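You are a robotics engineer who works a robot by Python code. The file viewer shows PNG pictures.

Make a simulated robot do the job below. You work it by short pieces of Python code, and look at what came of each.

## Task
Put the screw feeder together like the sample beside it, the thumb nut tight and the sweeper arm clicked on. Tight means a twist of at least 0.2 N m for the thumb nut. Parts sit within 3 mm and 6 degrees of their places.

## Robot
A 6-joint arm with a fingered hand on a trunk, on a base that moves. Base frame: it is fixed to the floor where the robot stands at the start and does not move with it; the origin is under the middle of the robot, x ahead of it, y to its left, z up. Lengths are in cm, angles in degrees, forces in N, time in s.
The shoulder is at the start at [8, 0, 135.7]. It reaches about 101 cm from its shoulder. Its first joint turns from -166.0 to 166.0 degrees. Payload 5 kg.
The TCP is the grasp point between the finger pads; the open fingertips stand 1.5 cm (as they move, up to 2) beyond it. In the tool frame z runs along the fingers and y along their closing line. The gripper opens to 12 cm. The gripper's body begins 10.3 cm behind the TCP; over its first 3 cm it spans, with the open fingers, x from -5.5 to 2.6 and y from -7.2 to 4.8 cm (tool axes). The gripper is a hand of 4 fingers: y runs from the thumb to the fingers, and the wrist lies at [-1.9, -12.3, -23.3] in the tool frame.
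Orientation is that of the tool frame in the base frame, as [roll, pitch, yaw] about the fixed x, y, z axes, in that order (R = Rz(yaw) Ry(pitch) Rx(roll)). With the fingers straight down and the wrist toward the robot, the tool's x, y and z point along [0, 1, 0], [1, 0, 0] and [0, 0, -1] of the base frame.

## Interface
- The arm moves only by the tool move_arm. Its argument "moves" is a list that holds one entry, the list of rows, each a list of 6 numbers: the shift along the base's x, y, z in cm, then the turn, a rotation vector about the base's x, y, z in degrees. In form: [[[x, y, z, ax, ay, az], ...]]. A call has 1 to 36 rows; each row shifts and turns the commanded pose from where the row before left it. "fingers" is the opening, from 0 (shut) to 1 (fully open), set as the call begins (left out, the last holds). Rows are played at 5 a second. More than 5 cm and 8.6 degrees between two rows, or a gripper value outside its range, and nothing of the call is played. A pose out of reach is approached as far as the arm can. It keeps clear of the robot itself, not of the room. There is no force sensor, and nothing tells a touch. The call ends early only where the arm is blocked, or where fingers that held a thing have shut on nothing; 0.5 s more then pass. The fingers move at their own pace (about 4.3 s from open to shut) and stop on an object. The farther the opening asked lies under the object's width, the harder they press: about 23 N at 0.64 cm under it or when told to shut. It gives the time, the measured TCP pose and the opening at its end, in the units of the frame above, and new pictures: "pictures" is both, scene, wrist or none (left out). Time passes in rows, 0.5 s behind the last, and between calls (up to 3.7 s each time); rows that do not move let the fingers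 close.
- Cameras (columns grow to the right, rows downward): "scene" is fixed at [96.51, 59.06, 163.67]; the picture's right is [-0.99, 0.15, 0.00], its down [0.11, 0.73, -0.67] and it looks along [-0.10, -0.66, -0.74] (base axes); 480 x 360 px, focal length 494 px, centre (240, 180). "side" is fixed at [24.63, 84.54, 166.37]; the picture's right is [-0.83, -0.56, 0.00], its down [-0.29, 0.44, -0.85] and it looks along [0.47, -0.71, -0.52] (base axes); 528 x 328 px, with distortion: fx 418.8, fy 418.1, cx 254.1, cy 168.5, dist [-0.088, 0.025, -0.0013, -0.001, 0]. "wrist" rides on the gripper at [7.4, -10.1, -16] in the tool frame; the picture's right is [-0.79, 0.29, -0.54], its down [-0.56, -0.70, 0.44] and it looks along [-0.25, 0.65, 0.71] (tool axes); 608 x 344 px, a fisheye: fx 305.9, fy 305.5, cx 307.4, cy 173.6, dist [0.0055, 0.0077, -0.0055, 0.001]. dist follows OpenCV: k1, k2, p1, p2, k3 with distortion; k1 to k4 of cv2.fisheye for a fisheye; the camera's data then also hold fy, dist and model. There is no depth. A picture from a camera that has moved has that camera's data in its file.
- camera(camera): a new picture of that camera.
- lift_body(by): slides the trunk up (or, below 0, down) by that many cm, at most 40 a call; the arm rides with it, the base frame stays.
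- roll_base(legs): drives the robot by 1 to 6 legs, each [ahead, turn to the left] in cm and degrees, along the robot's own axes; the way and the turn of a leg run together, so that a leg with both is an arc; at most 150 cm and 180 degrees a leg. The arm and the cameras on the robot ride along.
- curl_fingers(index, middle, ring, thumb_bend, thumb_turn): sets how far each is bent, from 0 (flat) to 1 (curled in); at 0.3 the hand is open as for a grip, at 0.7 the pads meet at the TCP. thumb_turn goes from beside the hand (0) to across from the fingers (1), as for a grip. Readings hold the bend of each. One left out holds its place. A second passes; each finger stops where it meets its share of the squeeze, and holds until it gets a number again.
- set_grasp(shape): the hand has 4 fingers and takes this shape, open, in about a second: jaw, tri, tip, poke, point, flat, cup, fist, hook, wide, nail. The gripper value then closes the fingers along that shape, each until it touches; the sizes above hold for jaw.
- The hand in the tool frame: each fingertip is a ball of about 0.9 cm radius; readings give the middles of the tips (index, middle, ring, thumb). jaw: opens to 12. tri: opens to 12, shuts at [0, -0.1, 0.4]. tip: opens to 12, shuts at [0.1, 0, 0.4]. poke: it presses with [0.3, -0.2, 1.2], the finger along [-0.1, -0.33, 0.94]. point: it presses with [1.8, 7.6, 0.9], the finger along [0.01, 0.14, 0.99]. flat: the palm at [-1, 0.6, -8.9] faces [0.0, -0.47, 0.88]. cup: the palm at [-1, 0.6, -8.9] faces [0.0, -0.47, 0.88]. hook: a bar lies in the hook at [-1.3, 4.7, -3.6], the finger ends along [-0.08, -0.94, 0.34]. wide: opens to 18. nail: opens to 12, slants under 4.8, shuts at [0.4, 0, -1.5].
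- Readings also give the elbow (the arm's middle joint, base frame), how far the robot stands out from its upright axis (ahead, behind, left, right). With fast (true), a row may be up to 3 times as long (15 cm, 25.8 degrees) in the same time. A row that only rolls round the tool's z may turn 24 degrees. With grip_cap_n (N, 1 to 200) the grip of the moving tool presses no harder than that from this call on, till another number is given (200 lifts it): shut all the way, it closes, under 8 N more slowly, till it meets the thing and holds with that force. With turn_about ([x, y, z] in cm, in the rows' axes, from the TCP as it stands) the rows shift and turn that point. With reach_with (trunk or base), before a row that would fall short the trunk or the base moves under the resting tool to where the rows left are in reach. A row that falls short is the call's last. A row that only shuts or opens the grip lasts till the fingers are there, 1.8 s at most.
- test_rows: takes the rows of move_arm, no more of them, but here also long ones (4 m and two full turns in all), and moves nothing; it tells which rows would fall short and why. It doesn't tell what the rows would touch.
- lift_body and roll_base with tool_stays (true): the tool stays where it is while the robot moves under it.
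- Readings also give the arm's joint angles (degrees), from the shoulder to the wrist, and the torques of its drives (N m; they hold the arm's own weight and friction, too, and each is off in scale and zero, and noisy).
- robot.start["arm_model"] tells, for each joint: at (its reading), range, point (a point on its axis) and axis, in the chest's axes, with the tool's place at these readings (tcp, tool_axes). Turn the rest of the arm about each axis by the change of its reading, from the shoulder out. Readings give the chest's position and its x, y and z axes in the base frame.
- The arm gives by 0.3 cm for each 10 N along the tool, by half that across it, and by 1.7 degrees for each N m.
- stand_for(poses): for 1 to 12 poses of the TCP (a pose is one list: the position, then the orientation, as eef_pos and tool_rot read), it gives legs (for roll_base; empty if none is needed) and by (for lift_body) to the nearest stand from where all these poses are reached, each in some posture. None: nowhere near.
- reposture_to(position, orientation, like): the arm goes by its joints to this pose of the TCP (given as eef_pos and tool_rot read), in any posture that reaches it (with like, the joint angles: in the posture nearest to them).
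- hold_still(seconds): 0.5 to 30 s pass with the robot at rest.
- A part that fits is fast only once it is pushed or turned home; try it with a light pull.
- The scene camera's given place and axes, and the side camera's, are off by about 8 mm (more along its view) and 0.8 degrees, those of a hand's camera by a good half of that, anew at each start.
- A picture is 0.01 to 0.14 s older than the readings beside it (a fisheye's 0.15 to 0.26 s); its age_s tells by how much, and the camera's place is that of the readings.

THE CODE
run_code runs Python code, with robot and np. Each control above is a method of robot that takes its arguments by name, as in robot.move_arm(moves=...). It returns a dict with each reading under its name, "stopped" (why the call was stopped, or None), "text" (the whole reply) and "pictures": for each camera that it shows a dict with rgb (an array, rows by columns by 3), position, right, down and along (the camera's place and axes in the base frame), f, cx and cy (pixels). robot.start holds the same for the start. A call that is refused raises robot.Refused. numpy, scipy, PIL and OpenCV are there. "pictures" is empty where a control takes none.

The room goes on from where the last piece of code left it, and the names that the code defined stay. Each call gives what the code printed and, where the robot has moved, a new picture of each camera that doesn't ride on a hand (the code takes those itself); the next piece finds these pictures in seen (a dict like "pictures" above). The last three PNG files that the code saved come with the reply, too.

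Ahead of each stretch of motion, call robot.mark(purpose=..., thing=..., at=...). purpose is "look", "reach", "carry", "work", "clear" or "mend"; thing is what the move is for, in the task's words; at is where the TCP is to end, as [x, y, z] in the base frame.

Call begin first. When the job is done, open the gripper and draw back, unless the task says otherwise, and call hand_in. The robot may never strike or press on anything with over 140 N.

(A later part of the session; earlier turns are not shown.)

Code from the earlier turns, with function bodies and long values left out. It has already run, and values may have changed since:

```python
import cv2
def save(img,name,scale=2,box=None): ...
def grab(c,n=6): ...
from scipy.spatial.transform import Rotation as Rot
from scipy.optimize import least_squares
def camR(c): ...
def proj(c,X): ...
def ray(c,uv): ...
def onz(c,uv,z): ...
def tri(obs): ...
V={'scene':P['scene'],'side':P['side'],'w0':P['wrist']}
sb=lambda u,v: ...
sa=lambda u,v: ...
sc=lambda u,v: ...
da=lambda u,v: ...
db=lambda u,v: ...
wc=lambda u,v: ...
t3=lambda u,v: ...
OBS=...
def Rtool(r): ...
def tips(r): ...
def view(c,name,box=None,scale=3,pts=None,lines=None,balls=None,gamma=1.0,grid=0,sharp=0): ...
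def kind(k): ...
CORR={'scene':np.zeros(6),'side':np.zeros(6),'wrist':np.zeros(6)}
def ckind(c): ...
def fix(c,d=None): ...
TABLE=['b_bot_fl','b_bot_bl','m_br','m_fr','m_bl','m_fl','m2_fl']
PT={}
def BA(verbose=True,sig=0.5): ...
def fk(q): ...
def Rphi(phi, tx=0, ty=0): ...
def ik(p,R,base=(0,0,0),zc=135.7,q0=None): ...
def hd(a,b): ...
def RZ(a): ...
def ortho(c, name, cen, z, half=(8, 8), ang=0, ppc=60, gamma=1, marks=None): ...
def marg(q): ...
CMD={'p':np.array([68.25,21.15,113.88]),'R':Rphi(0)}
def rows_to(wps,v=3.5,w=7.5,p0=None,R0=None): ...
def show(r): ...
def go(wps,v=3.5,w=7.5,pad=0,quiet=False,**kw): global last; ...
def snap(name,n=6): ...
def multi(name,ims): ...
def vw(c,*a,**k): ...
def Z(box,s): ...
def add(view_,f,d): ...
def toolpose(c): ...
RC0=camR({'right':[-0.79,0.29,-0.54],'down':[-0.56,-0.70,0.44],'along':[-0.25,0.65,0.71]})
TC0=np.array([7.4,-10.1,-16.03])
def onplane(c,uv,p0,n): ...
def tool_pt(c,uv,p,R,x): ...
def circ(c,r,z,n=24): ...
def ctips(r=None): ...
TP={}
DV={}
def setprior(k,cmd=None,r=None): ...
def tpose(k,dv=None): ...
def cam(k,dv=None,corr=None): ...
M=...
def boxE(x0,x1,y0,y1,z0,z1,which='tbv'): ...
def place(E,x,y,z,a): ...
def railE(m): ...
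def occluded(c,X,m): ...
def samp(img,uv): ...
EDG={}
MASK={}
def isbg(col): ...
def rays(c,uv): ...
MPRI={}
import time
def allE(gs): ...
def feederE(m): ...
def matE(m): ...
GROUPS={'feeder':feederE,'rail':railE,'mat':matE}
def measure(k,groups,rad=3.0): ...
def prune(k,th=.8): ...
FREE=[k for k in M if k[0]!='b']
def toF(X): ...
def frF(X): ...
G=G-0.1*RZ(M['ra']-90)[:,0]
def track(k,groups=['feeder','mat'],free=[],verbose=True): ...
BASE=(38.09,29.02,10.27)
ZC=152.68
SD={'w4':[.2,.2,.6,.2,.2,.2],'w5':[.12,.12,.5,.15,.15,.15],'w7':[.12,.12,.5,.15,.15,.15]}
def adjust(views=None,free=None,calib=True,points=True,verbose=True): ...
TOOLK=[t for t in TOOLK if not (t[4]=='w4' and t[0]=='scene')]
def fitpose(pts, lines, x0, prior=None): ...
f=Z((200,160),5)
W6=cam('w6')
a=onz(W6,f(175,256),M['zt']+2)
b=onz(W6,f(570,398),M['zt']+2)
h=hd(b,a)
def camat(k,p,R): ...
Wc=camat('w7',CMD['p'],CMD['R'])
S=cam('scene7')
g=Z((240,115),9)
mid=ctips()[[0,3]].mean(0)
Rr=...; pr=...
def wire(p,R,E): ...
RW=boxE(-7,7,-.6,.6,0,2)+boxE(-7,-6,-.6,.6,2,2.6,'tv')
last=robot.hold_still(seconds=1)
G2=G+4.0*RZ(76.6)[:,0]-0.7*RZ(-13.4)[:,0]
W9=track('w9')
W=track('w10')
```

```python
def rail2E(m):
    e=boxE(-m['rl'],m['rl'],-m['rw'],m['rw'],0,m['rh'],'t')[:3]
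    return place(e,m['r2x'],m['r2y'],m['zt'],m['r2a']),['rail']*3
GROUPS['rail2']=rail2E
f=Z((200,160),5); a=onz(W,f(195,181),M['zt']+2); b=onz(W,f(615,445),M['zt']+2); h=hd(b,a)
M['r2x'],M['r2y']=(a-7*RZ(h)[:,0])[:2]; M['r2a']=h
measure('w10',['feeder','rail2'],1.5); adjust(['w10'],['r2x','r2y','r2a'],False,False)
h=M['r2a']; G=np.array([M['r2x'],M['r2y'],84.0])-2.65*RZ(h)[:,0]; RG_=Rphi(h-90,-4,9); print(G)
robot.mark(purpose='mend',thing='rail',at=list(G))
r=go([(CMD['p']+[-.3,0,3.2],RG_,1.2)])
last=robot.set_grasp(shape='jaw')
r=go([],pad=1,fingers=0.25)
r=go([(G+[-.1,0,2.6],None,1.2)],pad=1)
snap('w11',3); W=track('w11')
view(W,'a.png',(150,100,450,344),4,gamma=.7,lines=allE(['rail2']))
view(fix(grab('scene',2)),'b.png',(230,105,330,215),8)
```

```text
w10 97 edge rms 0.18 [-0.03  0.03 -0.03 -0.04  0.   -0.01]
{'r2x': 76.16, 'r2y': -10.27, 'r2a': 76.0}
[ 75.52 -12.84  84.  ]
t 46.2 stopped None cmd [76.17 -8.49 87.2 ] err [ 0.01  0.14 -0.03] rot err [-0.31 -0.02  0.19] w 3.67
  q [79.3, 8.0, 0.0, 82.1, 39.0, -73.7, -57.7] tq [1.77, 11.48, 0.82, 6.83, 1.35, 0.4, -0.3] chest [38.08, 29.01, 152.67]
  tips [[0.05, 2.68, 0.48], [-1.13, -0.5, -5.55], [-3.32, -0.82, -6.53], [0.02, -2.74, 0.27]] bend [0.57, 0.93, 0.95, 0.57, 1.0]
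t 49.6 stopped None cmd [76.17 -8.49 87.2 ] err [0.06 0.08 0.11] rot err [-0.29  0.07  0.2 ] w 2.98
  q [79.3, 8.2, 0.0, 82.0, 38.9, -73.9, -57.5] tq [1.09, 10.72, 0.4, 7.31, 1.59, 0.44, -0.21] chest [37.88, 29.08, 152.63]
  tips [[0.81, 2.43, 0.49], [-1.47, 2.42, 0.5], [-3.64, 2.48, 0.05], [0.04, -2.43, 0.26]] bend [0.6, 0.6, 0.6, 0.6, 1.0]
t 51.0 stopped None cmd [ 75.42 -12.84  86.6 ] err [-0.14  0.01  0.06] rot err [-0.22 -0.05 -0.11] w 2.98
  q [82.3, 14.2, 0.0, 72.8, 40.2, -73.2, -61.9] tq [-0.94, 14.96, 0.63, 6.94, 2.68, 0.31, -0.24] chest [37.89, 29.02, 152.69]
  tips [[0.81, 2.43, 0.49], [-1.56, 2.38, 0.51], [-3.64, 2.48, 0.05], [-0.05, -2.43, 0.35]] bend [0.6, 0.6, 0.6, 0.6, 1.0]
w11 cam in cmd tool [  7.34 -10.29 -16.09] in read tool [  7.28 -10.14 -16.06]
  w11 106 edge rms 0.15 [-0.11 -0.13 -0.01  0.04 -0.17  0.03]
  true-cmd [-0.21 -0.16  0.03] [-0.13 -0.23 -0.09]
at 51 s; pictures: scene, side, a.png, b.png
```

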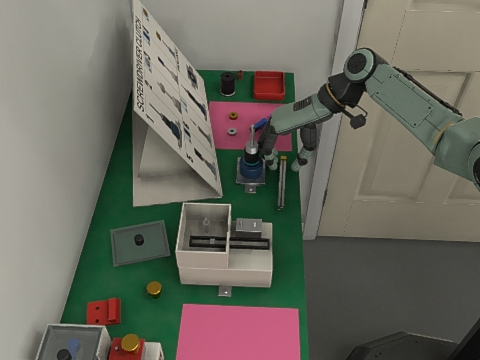

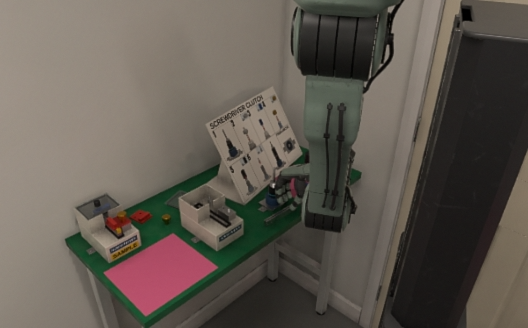

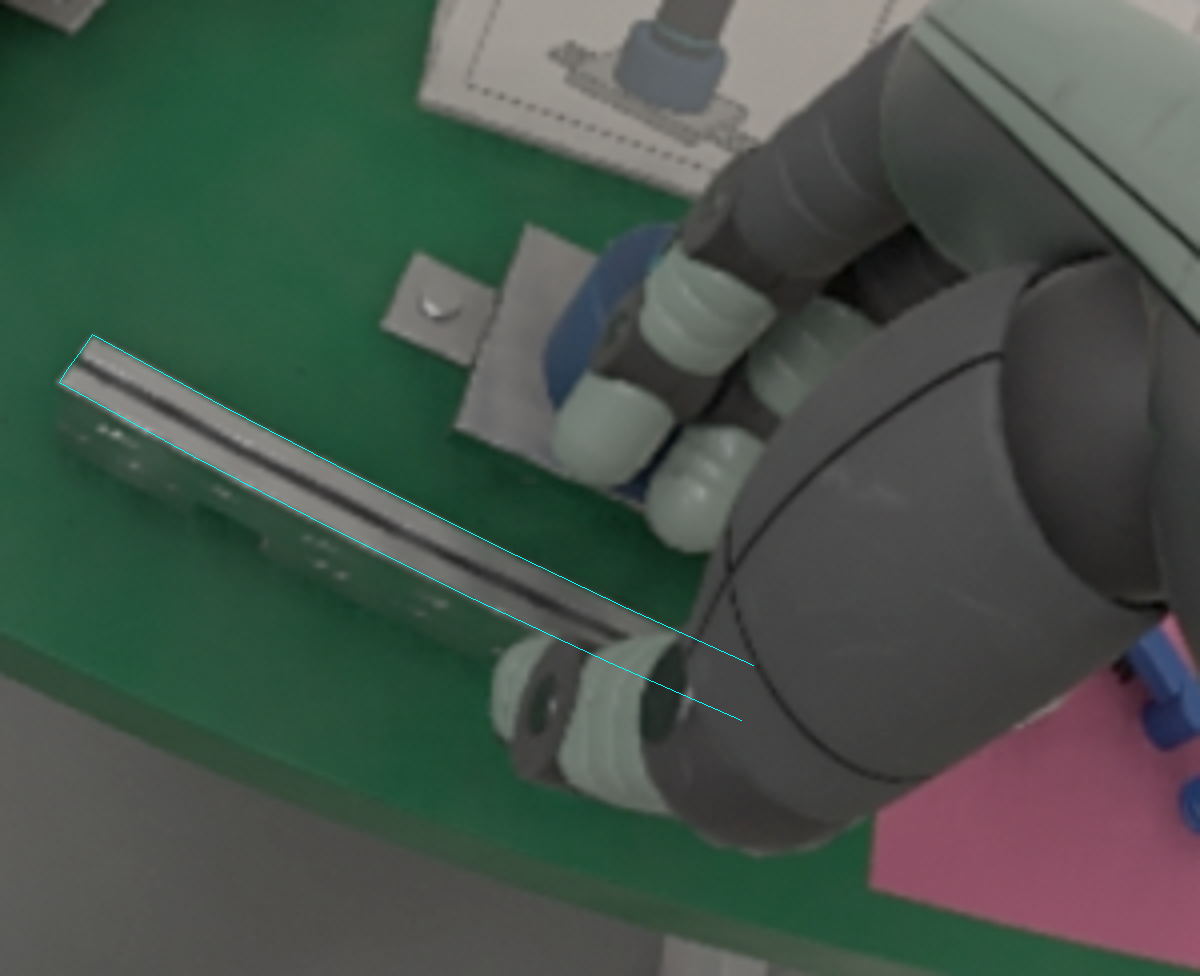

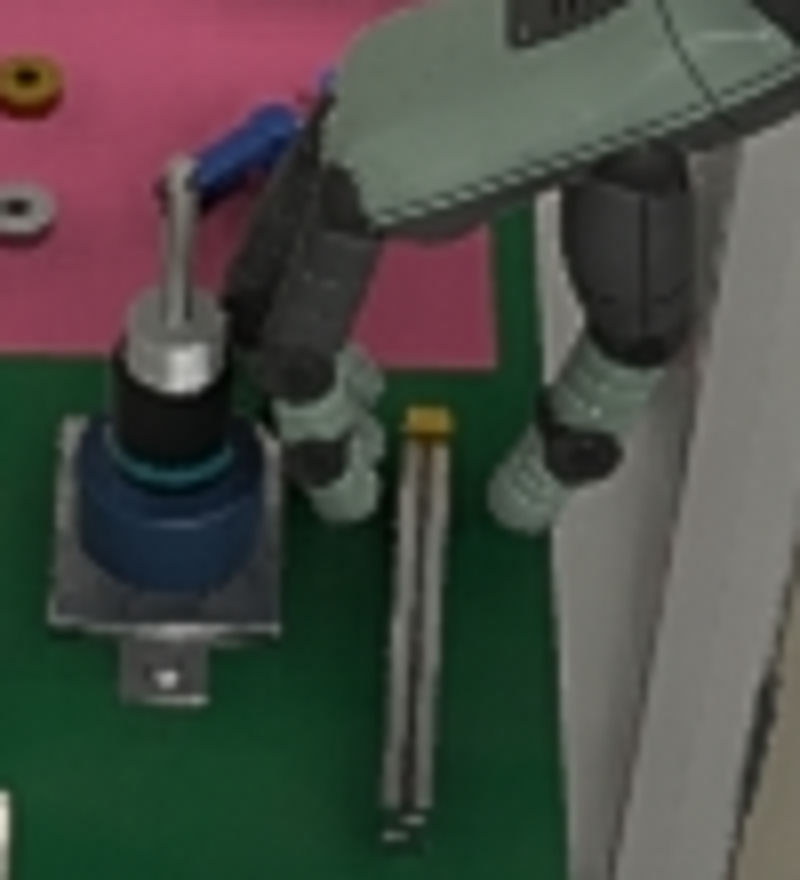

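```python
CMD['p']=CMD['p']+[-.1,-.05,0]
RG_=Rphi(h-90,-8,9); yv=RZ(h-90)[:,0]; G3=G-0.3*yv+[0,0,-.08]
r=go([(G3+[0,0,2.3]-.25*yv,RG_,1)],pad=1,fingers=0.19)
r=go([(G3+[0,0,1.3]-.15*yv,None,.7),(G3,None,.7)])
r=go([],pad=2,fingers=0)
snap('w12',4); W=track('w12'); V['scene12']=grab('scene',2)
view(W,'a.png',(130,120,430,344),5,gamma=.7,lines=allE(['rail2']))
view(cam('scene12'),'b.png',(230,105,330,215),8,lines=allE(['rail2']))
```

```text
t 51.9 stopped None cmd [ 74.98 -12.71  86.22] err [0.13 0.1  0.07] rot err [-0.22  0.36  0.05] w 2.37
  q [83.8, 12.6, 0.0, 72.8, 44.2, -71.4, -65.3] tq [1.15, 13.02, 0.57, 6.6, 1.67, 0.14, -0.24] chest [37.99, 28.97, 152.57]
  tips [[0.77, 1.89, 0.39], [-1.32, 2.1, 0.42], [-3.58, 2.08, 0.05], [-0.03, -1.7, 0.18]] bend [0.65, 0.62, 0.62, 0.63, 1.0]
t 53.2 stopped None cmd [ 75.22 -12.77  83.92] err [ 0.15 -0.03  0.1 ] rot err [-0.27  0.17 -0.18] w 2.2
  q [83.6, 13.7, 0.0, 67.3, 45.5, -67.9, -68.4] tq [0.65, 12.19, 0.53, 6.35, 1.73, 0.11, -0.3] chest [37.96, 29.03, 152.56]
  tips [[0.83, 1.91, 0.49], [-1.44, 1.89, 0.39], [-3.58, 2.08, 0.05], [-0.02, -2.14, 0.25]] bend [0.62, 0.64, 0.62, 0.62, 1.0]
t 54.9 stopped None cmd [ 75.22 -12.77  83.92] err [ 0.17  0.12 -0.04] rot err [-0.29  0.48 -0.03] w 0.65
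  q [83.5, 13.8, 0.0, 67.0, 45.3, -67.9, -68.5] tq [1.7, 13.22, 0.33, 7.43, 1.64, 0.22, -0.14] chest [37.85, 29.0, 152.56]
  tips [[0.91, 1.16, 0.54], [-1.49, 1.07, 0.37], [-3.62, 1.12, -0.09], [0.06, -1.37, 0.36]] bend [0.68, 0.69, 0.69, 0.67, 1.0]
w12 cam in cmd tool [  7.4  -10.   -15.92] in read tool [  7.13 -10.23 -15.98]
  w12 80 edge rms 0.16 [-0.06  0.05 -0.    0.   -0.01  0.  ]
  true-cmd [ 0.    0.07 -0.05] [-0.17  0.27  0.02]
at 55 s; pictures: scene, side, a.png, b.png
```

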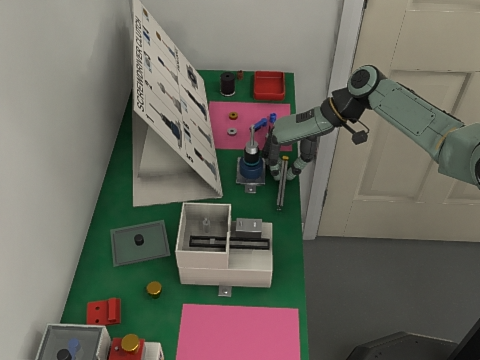

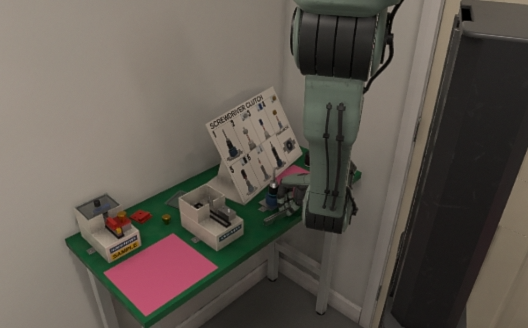

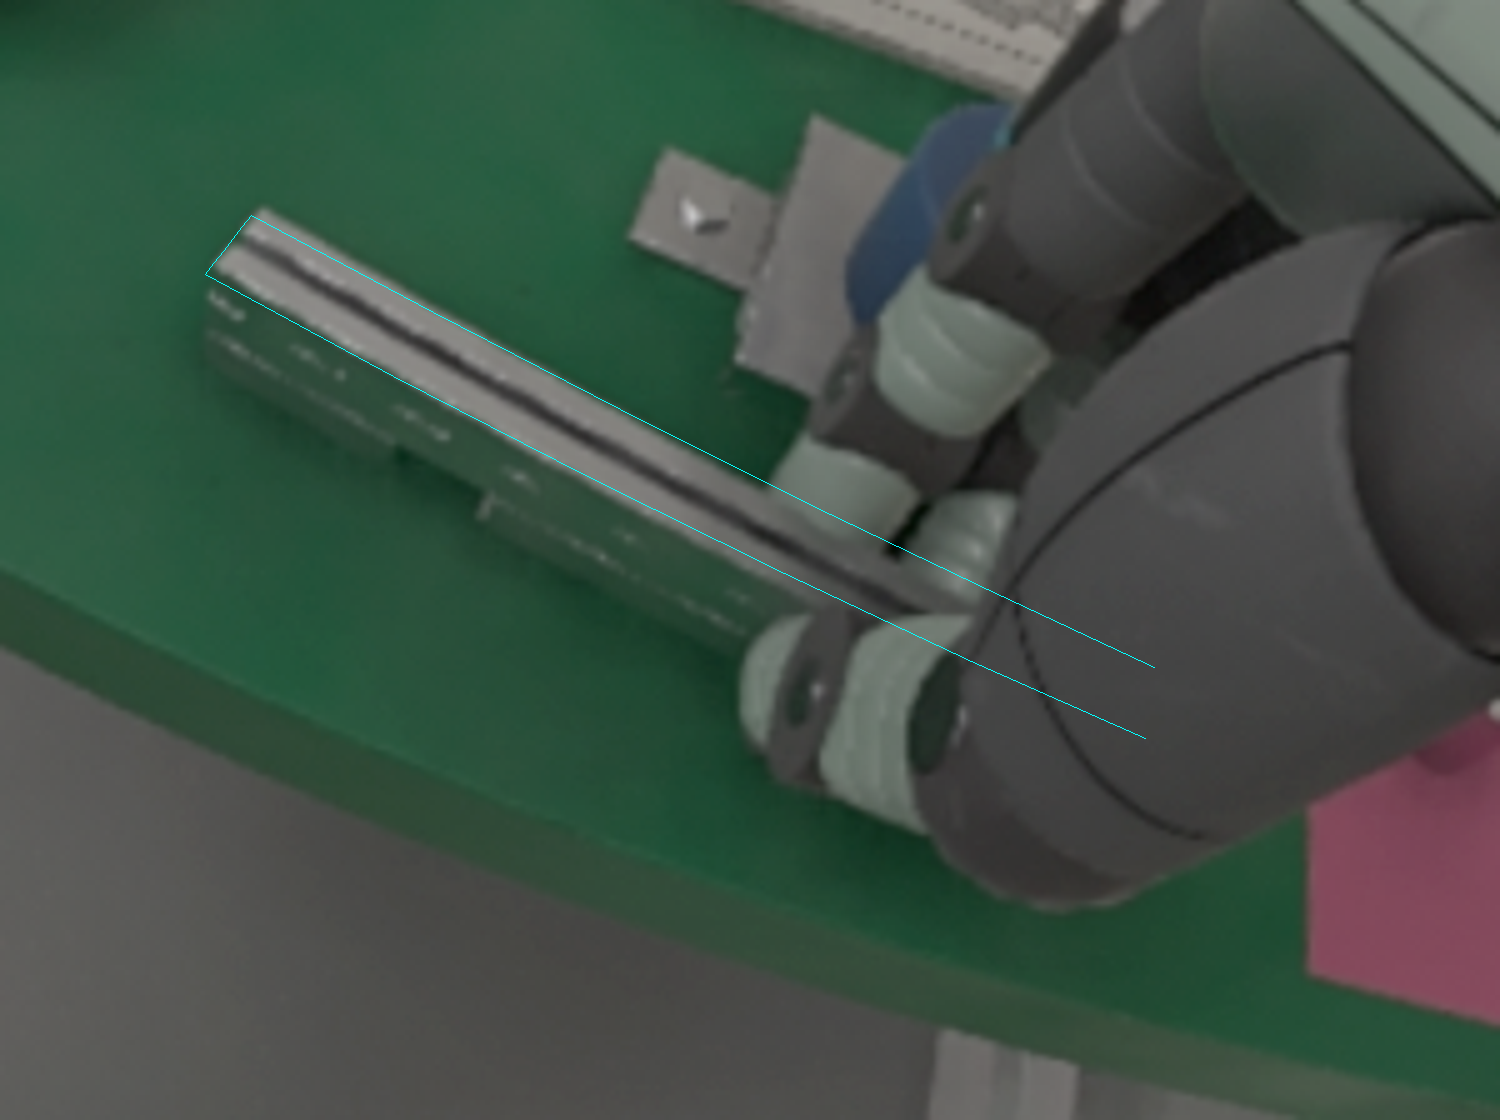

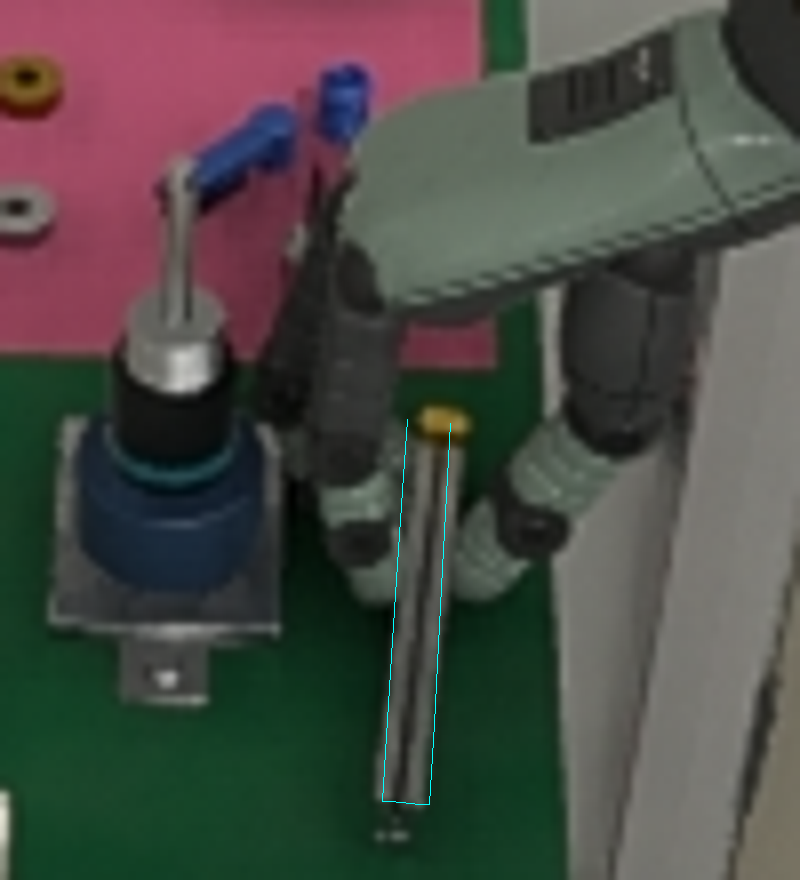

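```python
GROUPS['rail3']=lambda m:(place(boxE(-m['rl'],m['rl'],-m['rw'],m['rw'],0,m['rh'],'t')[:3],m['r3x'],m['r3y'],m['zt'],m['r3a']),['rail']*3)
f=Z((130,120),5); a=onz(W,f(240,240),M['zt']+2); b=onz(W,f(895,602),M['zt']+2); h=hd(b,a); print(a,h)
pr=a-7*RZ(h)[:,0]-[0,0,2]; Rr=RZ(h)
pt,Rt=tpose('w12'); HELD=(Rt.T@(pr-pt),Rt.T@Rr)
robot.mark(purpose='carry',thing='rail',at=list(frF([-6.8,0,9.8])))
r=go([(CMD['p']+[-.3,.1,1],None,.6),([74.6,-11.8,88],None,1.7),([75.5,-8,95],Rphi(-26,-8,7),2.8)],pad=1)
snap('w13',4); W=track('w13'); V['scene13']=grab('scene',2)
def held(p=None,R=None):
    p=CMD['p'] if p is None else p; R=CMD['R'] if R is None else R
    return p+R@HELD[0],R@HELD[1]
view(camat('w13',CMD['p'],CMD['R']),'a.png',(130,120,430,344),5,gamma=.7,lines=wire(*held(),RW))
view(cam('scene13'),'b.png',(230,95,330,205),8,lines=wire(*held(),RW))
```

```text
[77.99 -3.58 84.09] 73.59143358344679
t 56.9 stopped None cmd [75.5 -8.  95. ] err [0.21 0.32 0.01] rot err [-0.    0.22  0.02] w 0.66
  q [78.6, 0.5, 0.0, 102.9, 34.1, -73.3, -40.5] tq [1.7, 9.27, 0.4, 7.8, 1.83, 0.99, -0.17] chest [37.89, 28.96, 152.56]
  tips [[0.81, 1.22, 0.54], [-1.42, 1.11, 0.41], [-3.58, 1.09, -0.01], [0.06, -1.37, 0.36]] bend [0.68, 0.69, 0.7, 0.66, 1.0]
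w13 cam in cmd tool [  7.72  -9.89 -15.91] in read tool [  7.31  -9.98 -15.93]
Traceback (most recent call last):
  File "code26", line 8, in <module>
    snap('w13',4); W=track('w13'); V['scene13']=grab('scene',2)
                     ~~~~~^^^^^^^
  File "code18", line 15, in track
    if it==2: prune(k)
              ~~~~~^^^
  File "code17", line 15, in prune
    c=cam(k); GE={g:GROUPS[g](M)[0] for g in GROUPS}; o=[]
                    ~~~~~~~~~^^^
  File "code26", line 2, in <lambda>
    GROUPS['rail3']=lambda m:(place(boxE(-m['rl'],m['rl'],-m['rw'],m['rw'],0,m['rh'],'t')[:3],m['r3x'],m['r3y'],m['zt'],m['r3a']),['rail']*3)
                                                                                              ~^^^^^^^
KeyError: 'r3x'
at 57 s; pictures: scene, side
```

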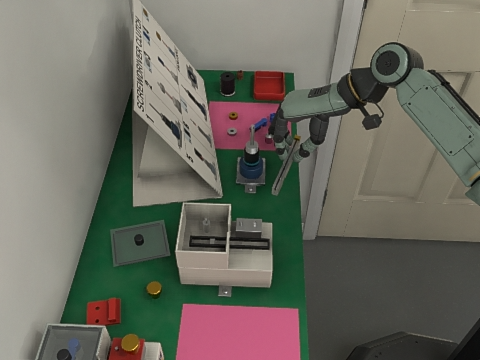

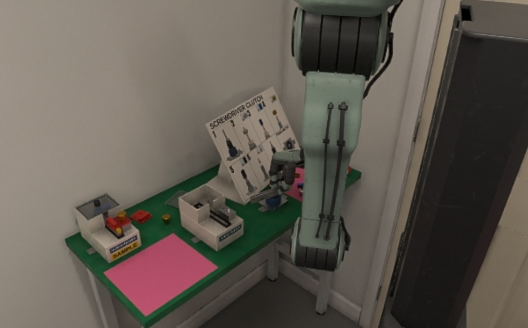

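```python
del GROUPS['rail3']
W=track('w13'); V['scene13']=grab('scene',2)
def held(p=None,R=None):
    p=CMD['p'] if p is None else p; R=CMD['R'] if R is None else R
    return p+R@HELD[0],R@HELD[1]
L=wire(*held(*tpose('w13')),RW)
view(W,'a.png',(60,60,380,300),4.5,gamma=.7,lines=L)
view(cam('scene13'),'b.png',(240,115,330,205),8,lines=L)
```

```text
w13 153 edge rms 0.15 [ 0.08  0.11 -0.02  0.03  0.03 -0.07]
  true-cmd [ 0.22  0.26 -0.04] [ 0.02  0.18 -0.1 ]
at 57 s; pictures: a.png, b.png
```

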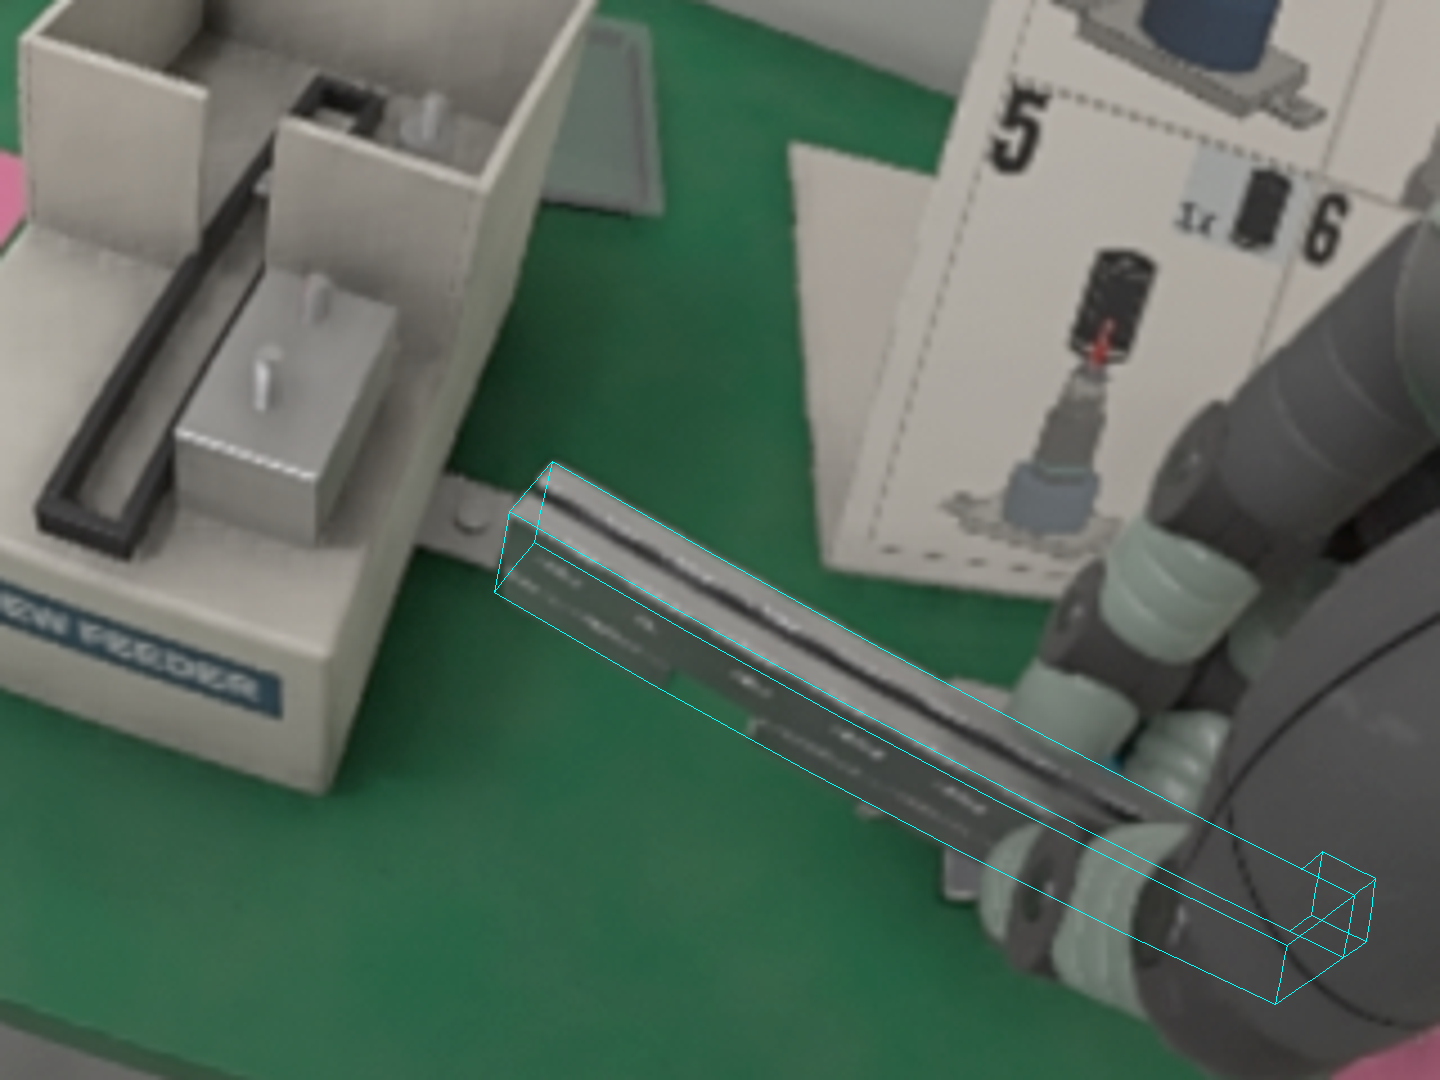

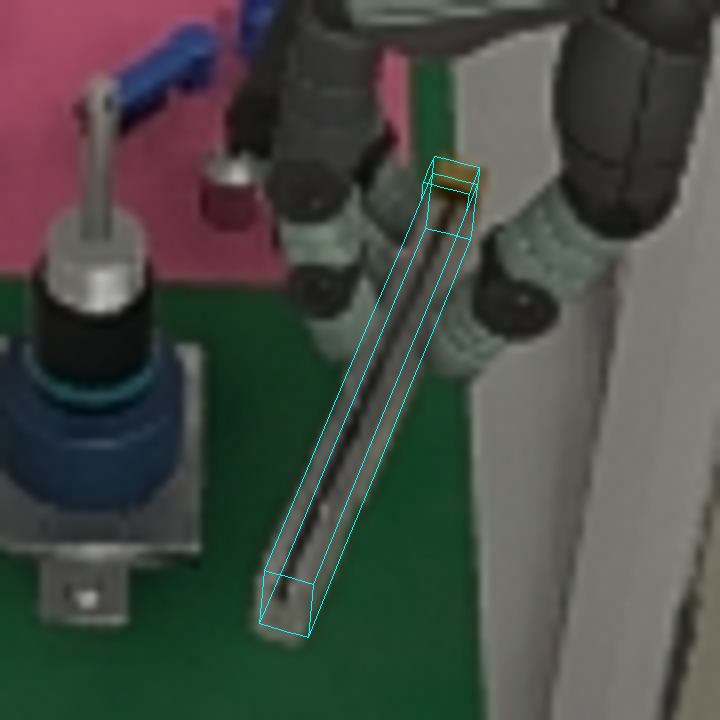

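```python
f=Z((60,60),4.5); g=Z((240,115),8)
add('w13',f,{'stud':(268,351),'dowel':(316,279),'post':(435,97),'blk_fl':(175,430),'blk_fr':(316,480),'blk_br':(399,309),'hD':(18,38),'hB':(484,190),'slot_l':(201,98),'slot_r':(279,125),'lid1':(663,212),'lid2':(648,22)})
def ridge(c,a,b,n=14,rad=2.5,sign=-1):
    img=c['rgb'].astype(np.float32)@np.float32([.299,.587,.114]); X=np.linspace(a,b,n); uv=proj(c,X); tg=proj(c,X+.01*(b-a))-uv
    nn=np.c_[-tg[:,1],tg[:,0]]/np.linalg.norm(tg,axis=1)[:,None]; ts=np.arange(-rad-1,rad+1.01,.125)
    pr=sign*samp(cv2.GaussianBlur(img,(0,0),.6),uv[:,None]+ts[None,:,None]*nn[:,None]); out=[]
    for j in range(n):
        i=8+np.argmax(pr[j,8:-8]); k=np.polyfit(ts[i-6:i+7],pr[j,i-6:i+7],2); t=-k[1]/2/k[0]
        if abs(t-ts[i])<.5: out.append(uv[j]+nn[j]*t)
    return out
def groove(c,p,R,x0,x1,s,**k): return [(c,(7,0,1.97),(0,0,1.97),uv,s) for uv in ridge(c,p+R@[x0,0,1.97],p+R@[x1,0,1.97],**k)]
pt,Rt=tpose('w13'); pr,Rr=held(pt,Rt); S=cam('scene13'); grip0=pr+Rr@[-3.3,0,1.6]; R00=Rr
def pri(p,R): return list((p+R@[-3.3,0,1.6]-grip0)/.06)+[np.degrees(Rot.from_matrix(R00.T@R).as_rotvec()[0])/2]
def x6(p,R): return np.r_[p,Rot.from_matrix(R).as_euler('xyz',degrees=True)]
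pr,Rr=fitpose([(W,(7,0,2),f(531,487),.7),(S,(7,0,0),g(275,642),.6),(S,(-6.5,0,2.6),g(457,172),.7)],groove(W,pr,Rr,6.5,-2,.4)+groove(S,pr,Rr,6,-5,.5)+[(W,(7,.6,0),(0,.6,0),f(752,738),.5)],x6(pr,Rr),pri)
HELD=(Rt.T@(pr-pt),Rt.T@Rr)
CMD['p']=CMD['p']+[.15,.15,0]
def tool_for(p,R): Rt=R@HELD[1].T; return p-Rt@HELD[0],Rt
def rail_at(u,v,z,pitch,yaw=0):
    # rear bottom edge at feeder (u,v,z)
    R=RZ(M['fa']+yaw)@Rot.from_euler('y',pitch,degrees=True).as_matrix(); return tool_for(frF([u,v,z])-R@[7,0,0],R)
p,R=rail_at(2.35,0,11.6,11); print(p,Rot.from_matrix(R).as_euler('xyz',degrees=True),ik(p,R,BASE,ZC,q0=[30,20,0,80,0,-90,40])[:2])
pe,Re=rail_at(2.35,0,6.1,11); print(toF(pe+np.array(last['fingertips'])@Re.T))
r=go([([77,-3.5,98.5],Rphi(-42,-8,4)),([82,3.5,99],Rphi(-72,-8,1)),(p+[-.5,-.3,1.3],RZ(3)@R),(p,R,1.5)],pad=2)
snap('w14',4); W=track('w14'); V['scene14']=grab('scene',2); V['side14']=grab('side',2)
L=wire(*held(*tpose('w14')),RW)
view(W,'a.png',scale=2.5,gamma=.7,lines=L+allE(['feeder','mat']))
multi('b.png',[vw(cam('scene14'),(170,160,300,290),6,lines=L),vw(cam('side14'),(170,160,260,260),8,lines=L,gamma=.7)])
```

```text
pose [76.99 -5.61 93.1  -1.23  2.85 60.45] sd [0.04 0.04 0.03 1.15 0.52 0.38] 
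 res [ 0.2 -0.5  0.5 -2.  -0.   0.5 -0.  -0.  -0.2  0.2 -0.  -0.5  0.5 -0.6  0.  -0.7  0.1 -0.7  0.2 -0.1  0.1  0.1  0.4  0.3  0.4  0.6  0.4  0.4  0.5  0.5  0.8
  0.9  0.9  0.7 -0.3 -0.6  1.1  0.9 -0.5]
[87.82  7.81 97.22] [173.86   1.12  -7.42] (array([  20.78,    7.79,    0.  ,   99.17,  -44.14, -101.03,   75.26]), np.float64(4.849363072066874e-14))
[[ -5.84  -1.2    9.21]
 [ -8.07  -1.21   9.37]
 [-10.22  -1.26   9.82]
 [ -6.73   1.34   9.12]]
t 60.2 stopped None cmd [87.82  7.81 97.22] err [-0.09  0.1   0.07] rot err [ 0.17  0.26 -0.08] w 0.68
  q [20.8, 8.0, 0.0, 99.1, -44.0, -101.3, 75.0] tq [1.86, 11.41, 0.43, 7.68, -1.81, 0.59, -0.18] chest [37.9, 29.02, 152.56]
  tips [[0.86, 1.14, 0.5], [-1.42, 1.11, 0.41], [-3.54, 0.88, 0.01], [0.06, -1.37, 0.36]] bend [0.68, 0.7, 0.7, 0.66, 1.0]
w14 cam in cmd tool [  7.41 -10.03 -15.93] in read tool [  7.43  -9.99 -15.86]
  w14 141 edge rms 0.23 [-0.06  0.06 -0.03 -0.27  0.25 -0.16]
  true-cmd [-0.11  0.07 -0.03] [-0.19  0.41 -0.21]
at 60 s; pictures: scene, side, a.png, b.png
```

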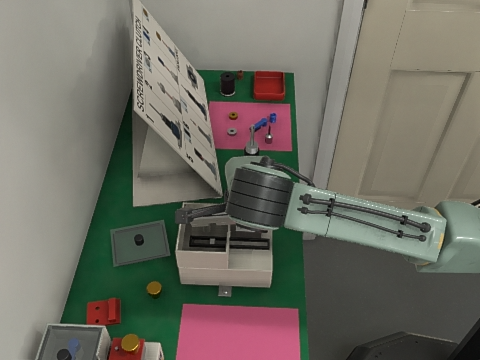

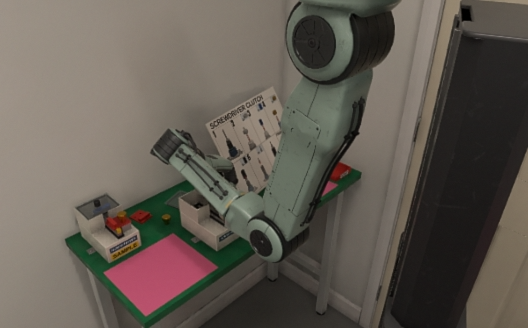

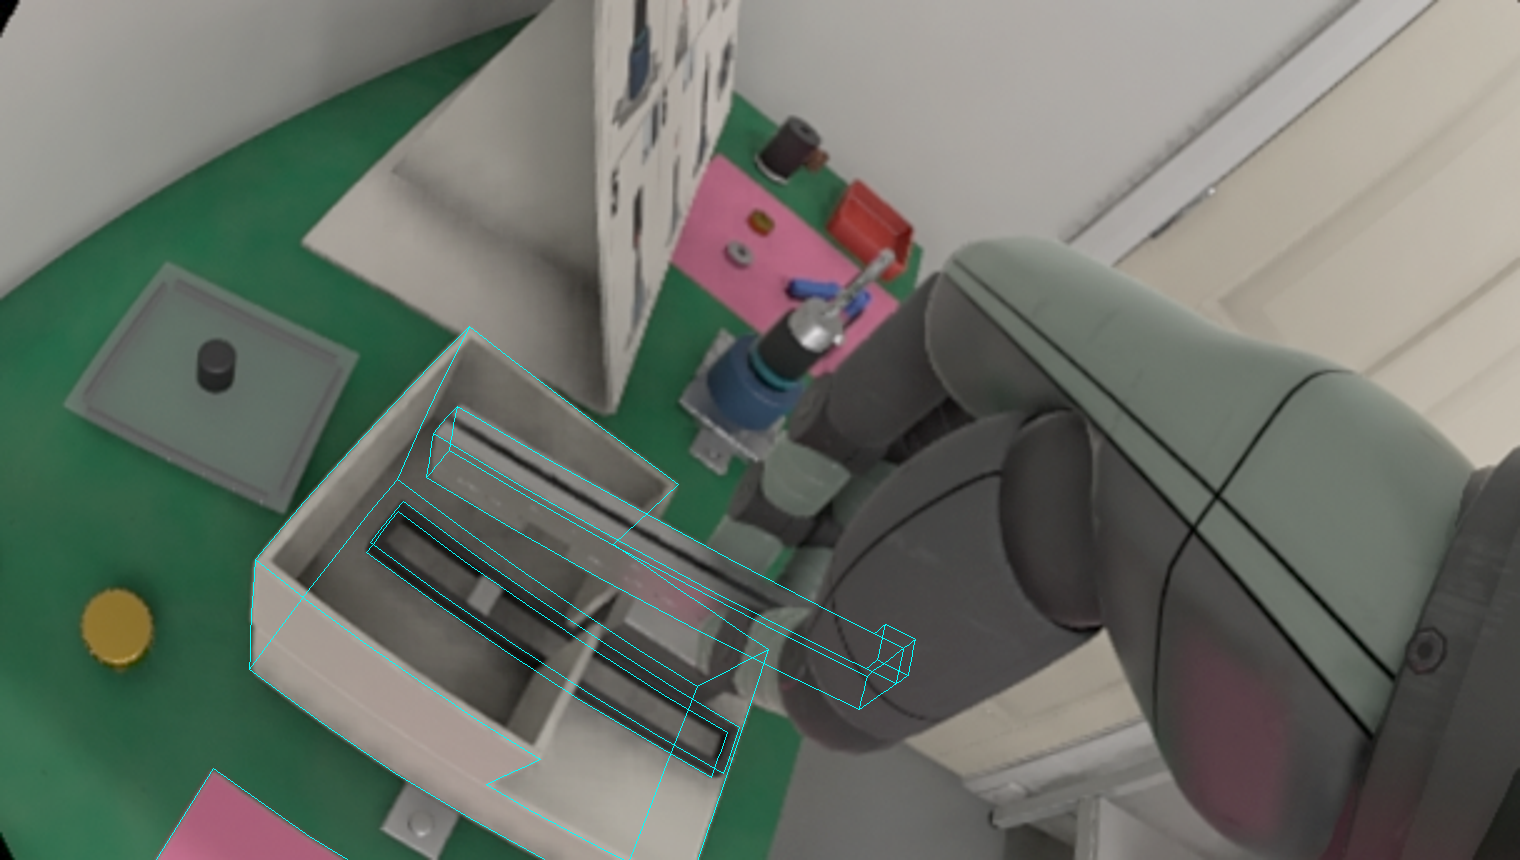

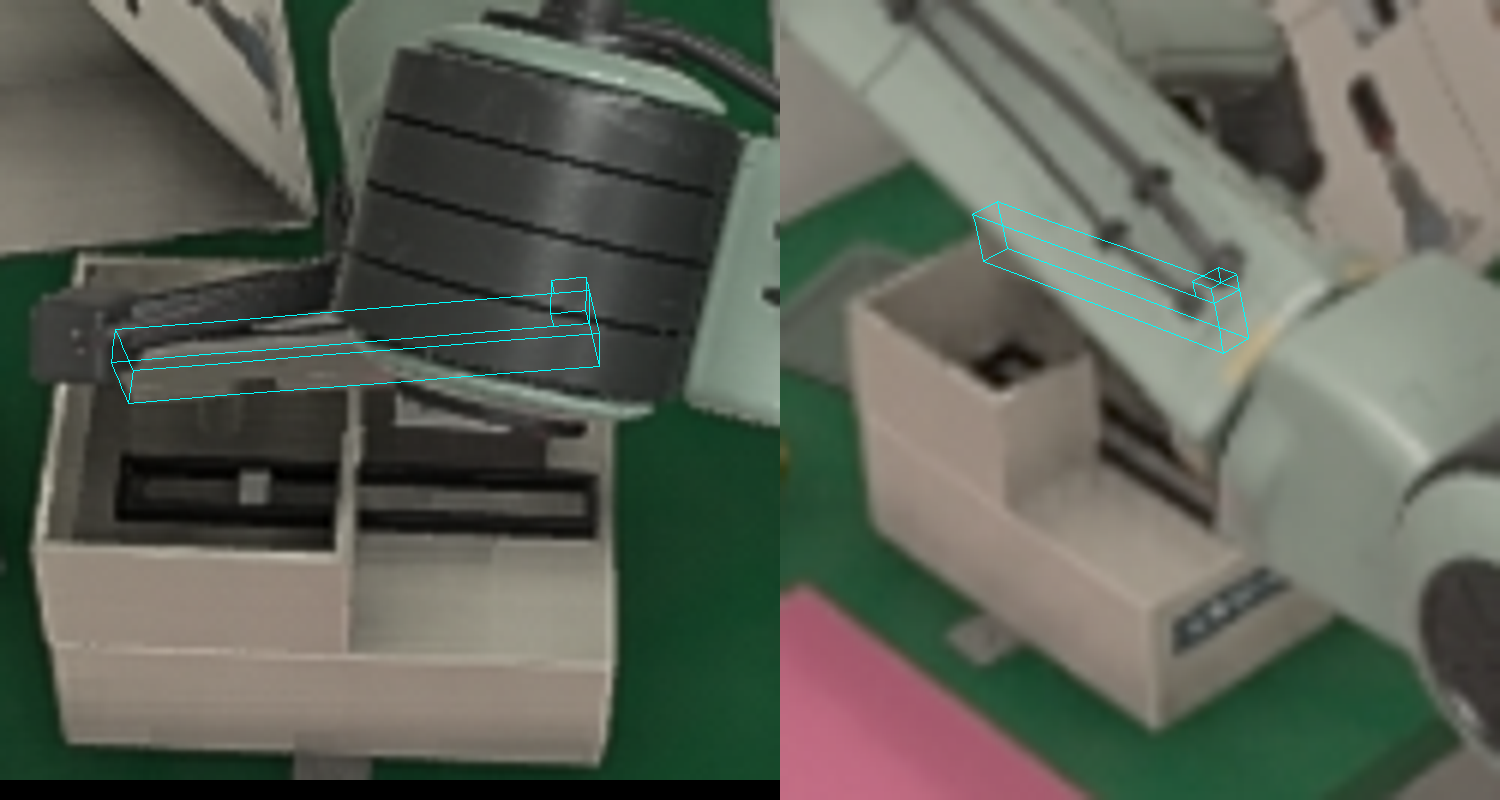

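```python
add('w14',Z((0,0),2.5),{'lid1':(359,357),'lid2':(167,262),'nut':(116,626),'m_br':(213,768),'ctab':(713,453),'cpl1':(680,400),'brass':(762,218),'washer':(739,252),'spindle':(887,256),'hA':(470,327),'hB':(678,485),'hC':(255,559),'hD':(541,759),'tab':(420,823)})
for k in ['w5','w7','w9','w11']:
    TP.pop(k); EDG.pop(k)
    for o in OBS.values(): o.pop(k,None)
MASK['w14']=[(165,190),(180,155),(320,235),(290,270)]
measure('w14',['feeder','mat'],1.5); prune('w14',1)
t=time.time(); FREE=[k for k in M if k[0]!='b']; adjust(free=FREE); print(time.time()-t)
for k in ['stud','dowel','post','blk_fl','blk_fr','blk_br','slot_l','slot_r']: print(k,toF(PT[k]))
print(tpose('w14')[0]-CMD['p'])
W=cam('w14')
view(W,'a.png',(130,145,310,320),8,gamma=.55)
ortho(W,'b.png',frF([-4.5,0,0]),M['zt']+6.72,(9,3),M['fa'],ppc=90,gamma=.45)
```

```text
scene 163 edge rms 0.21 None
  side 101 edge rms 0.11 None
  w0 119 edge rms 0.14 [ 0.04 -0.08  0.11 -0.07 -0.01 -0.06]
  w2 208 edge rms 0.15 [ 0.06 -0.09 -0.01  0.06  0.1   0.04]
  w4 122 edge rms 0.13 [0.03 0.07 0.17 0.3  0.03 0.06]
  w6 68 edge rms 0.12 [-0.01  0.04 -0.07  0.03  0.01  0.08]
  w8 105 edge rms 0.12 [-0.06  0.02  0.07  0.09 -0.05  0.05]
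  w10 97 edge rms 0.18 [-0.02 -0.01 -0.02 -0.02 -0.01  0.01]
  w12 80 edge rms 0.15 [-0.06 -0.01  0.01  0.04 -0.01  0.02]
  w13 153 edge rms 0.12 [ 0.1   0.12 -0.02 -0.01  0.05 -0.12]
  w14 141 edge rms 0.18 [-0.03  0.01 -0.04 -0.16  0.12 -0.1 ]
{'fx': 94.44, 'fy': 6.51, 'fa': -10.61, 'zt': 82.06, 'hu': 4.49, 'hv': 5.45, 'uf': -12.39, 'hb': 5.88, 'hh': 10.95, 'cu0': -11.82, 'cu1': 2.93, 'cv': 1.01, 'ch': 0.84, 'rx': 75.97, 'ry': -14.58, 'ra': 76.6, 'rl': 6.98, 'rw': 0.62, 'rh': 1.99, 'mu0': -9.18, 'mu1': 11.85, 'mv0': -10.85, 'mv1': 13.18, 'ma': -10.62, 'r2x': 76.22, 'r2y': -10.3, 'r2a': 75.99}
{'scene': array([ 0.34,  0.  , -0.94,  0.02, -0.07, -0.82]), 'side': array([ 0.52, -0.01, -0.07,  0.12,  0.38,  0.  ]), 'wrist': array([ 0.49, -0.29, -0.13, -0.03, -0.04,  0.81])}
5.005726337432861
stud [-9.01 -2.72  9.55]
dowel [-6.47 -2.77  9.17]
post [ 0.08 -2.93  9.32]
blk_fl [-10.32  -1.43   8.19]
blk_fr [-10.39  -4.31   8.27]
blk_br [-5.65 -4.37  8.34]
slot_l [-4.46  0.9  10.88]
slot_r [-4.54 -0.92 10.93]
[-0.08  0.02 -0.04]
at 60 s; pictures: a.png, b.png
```

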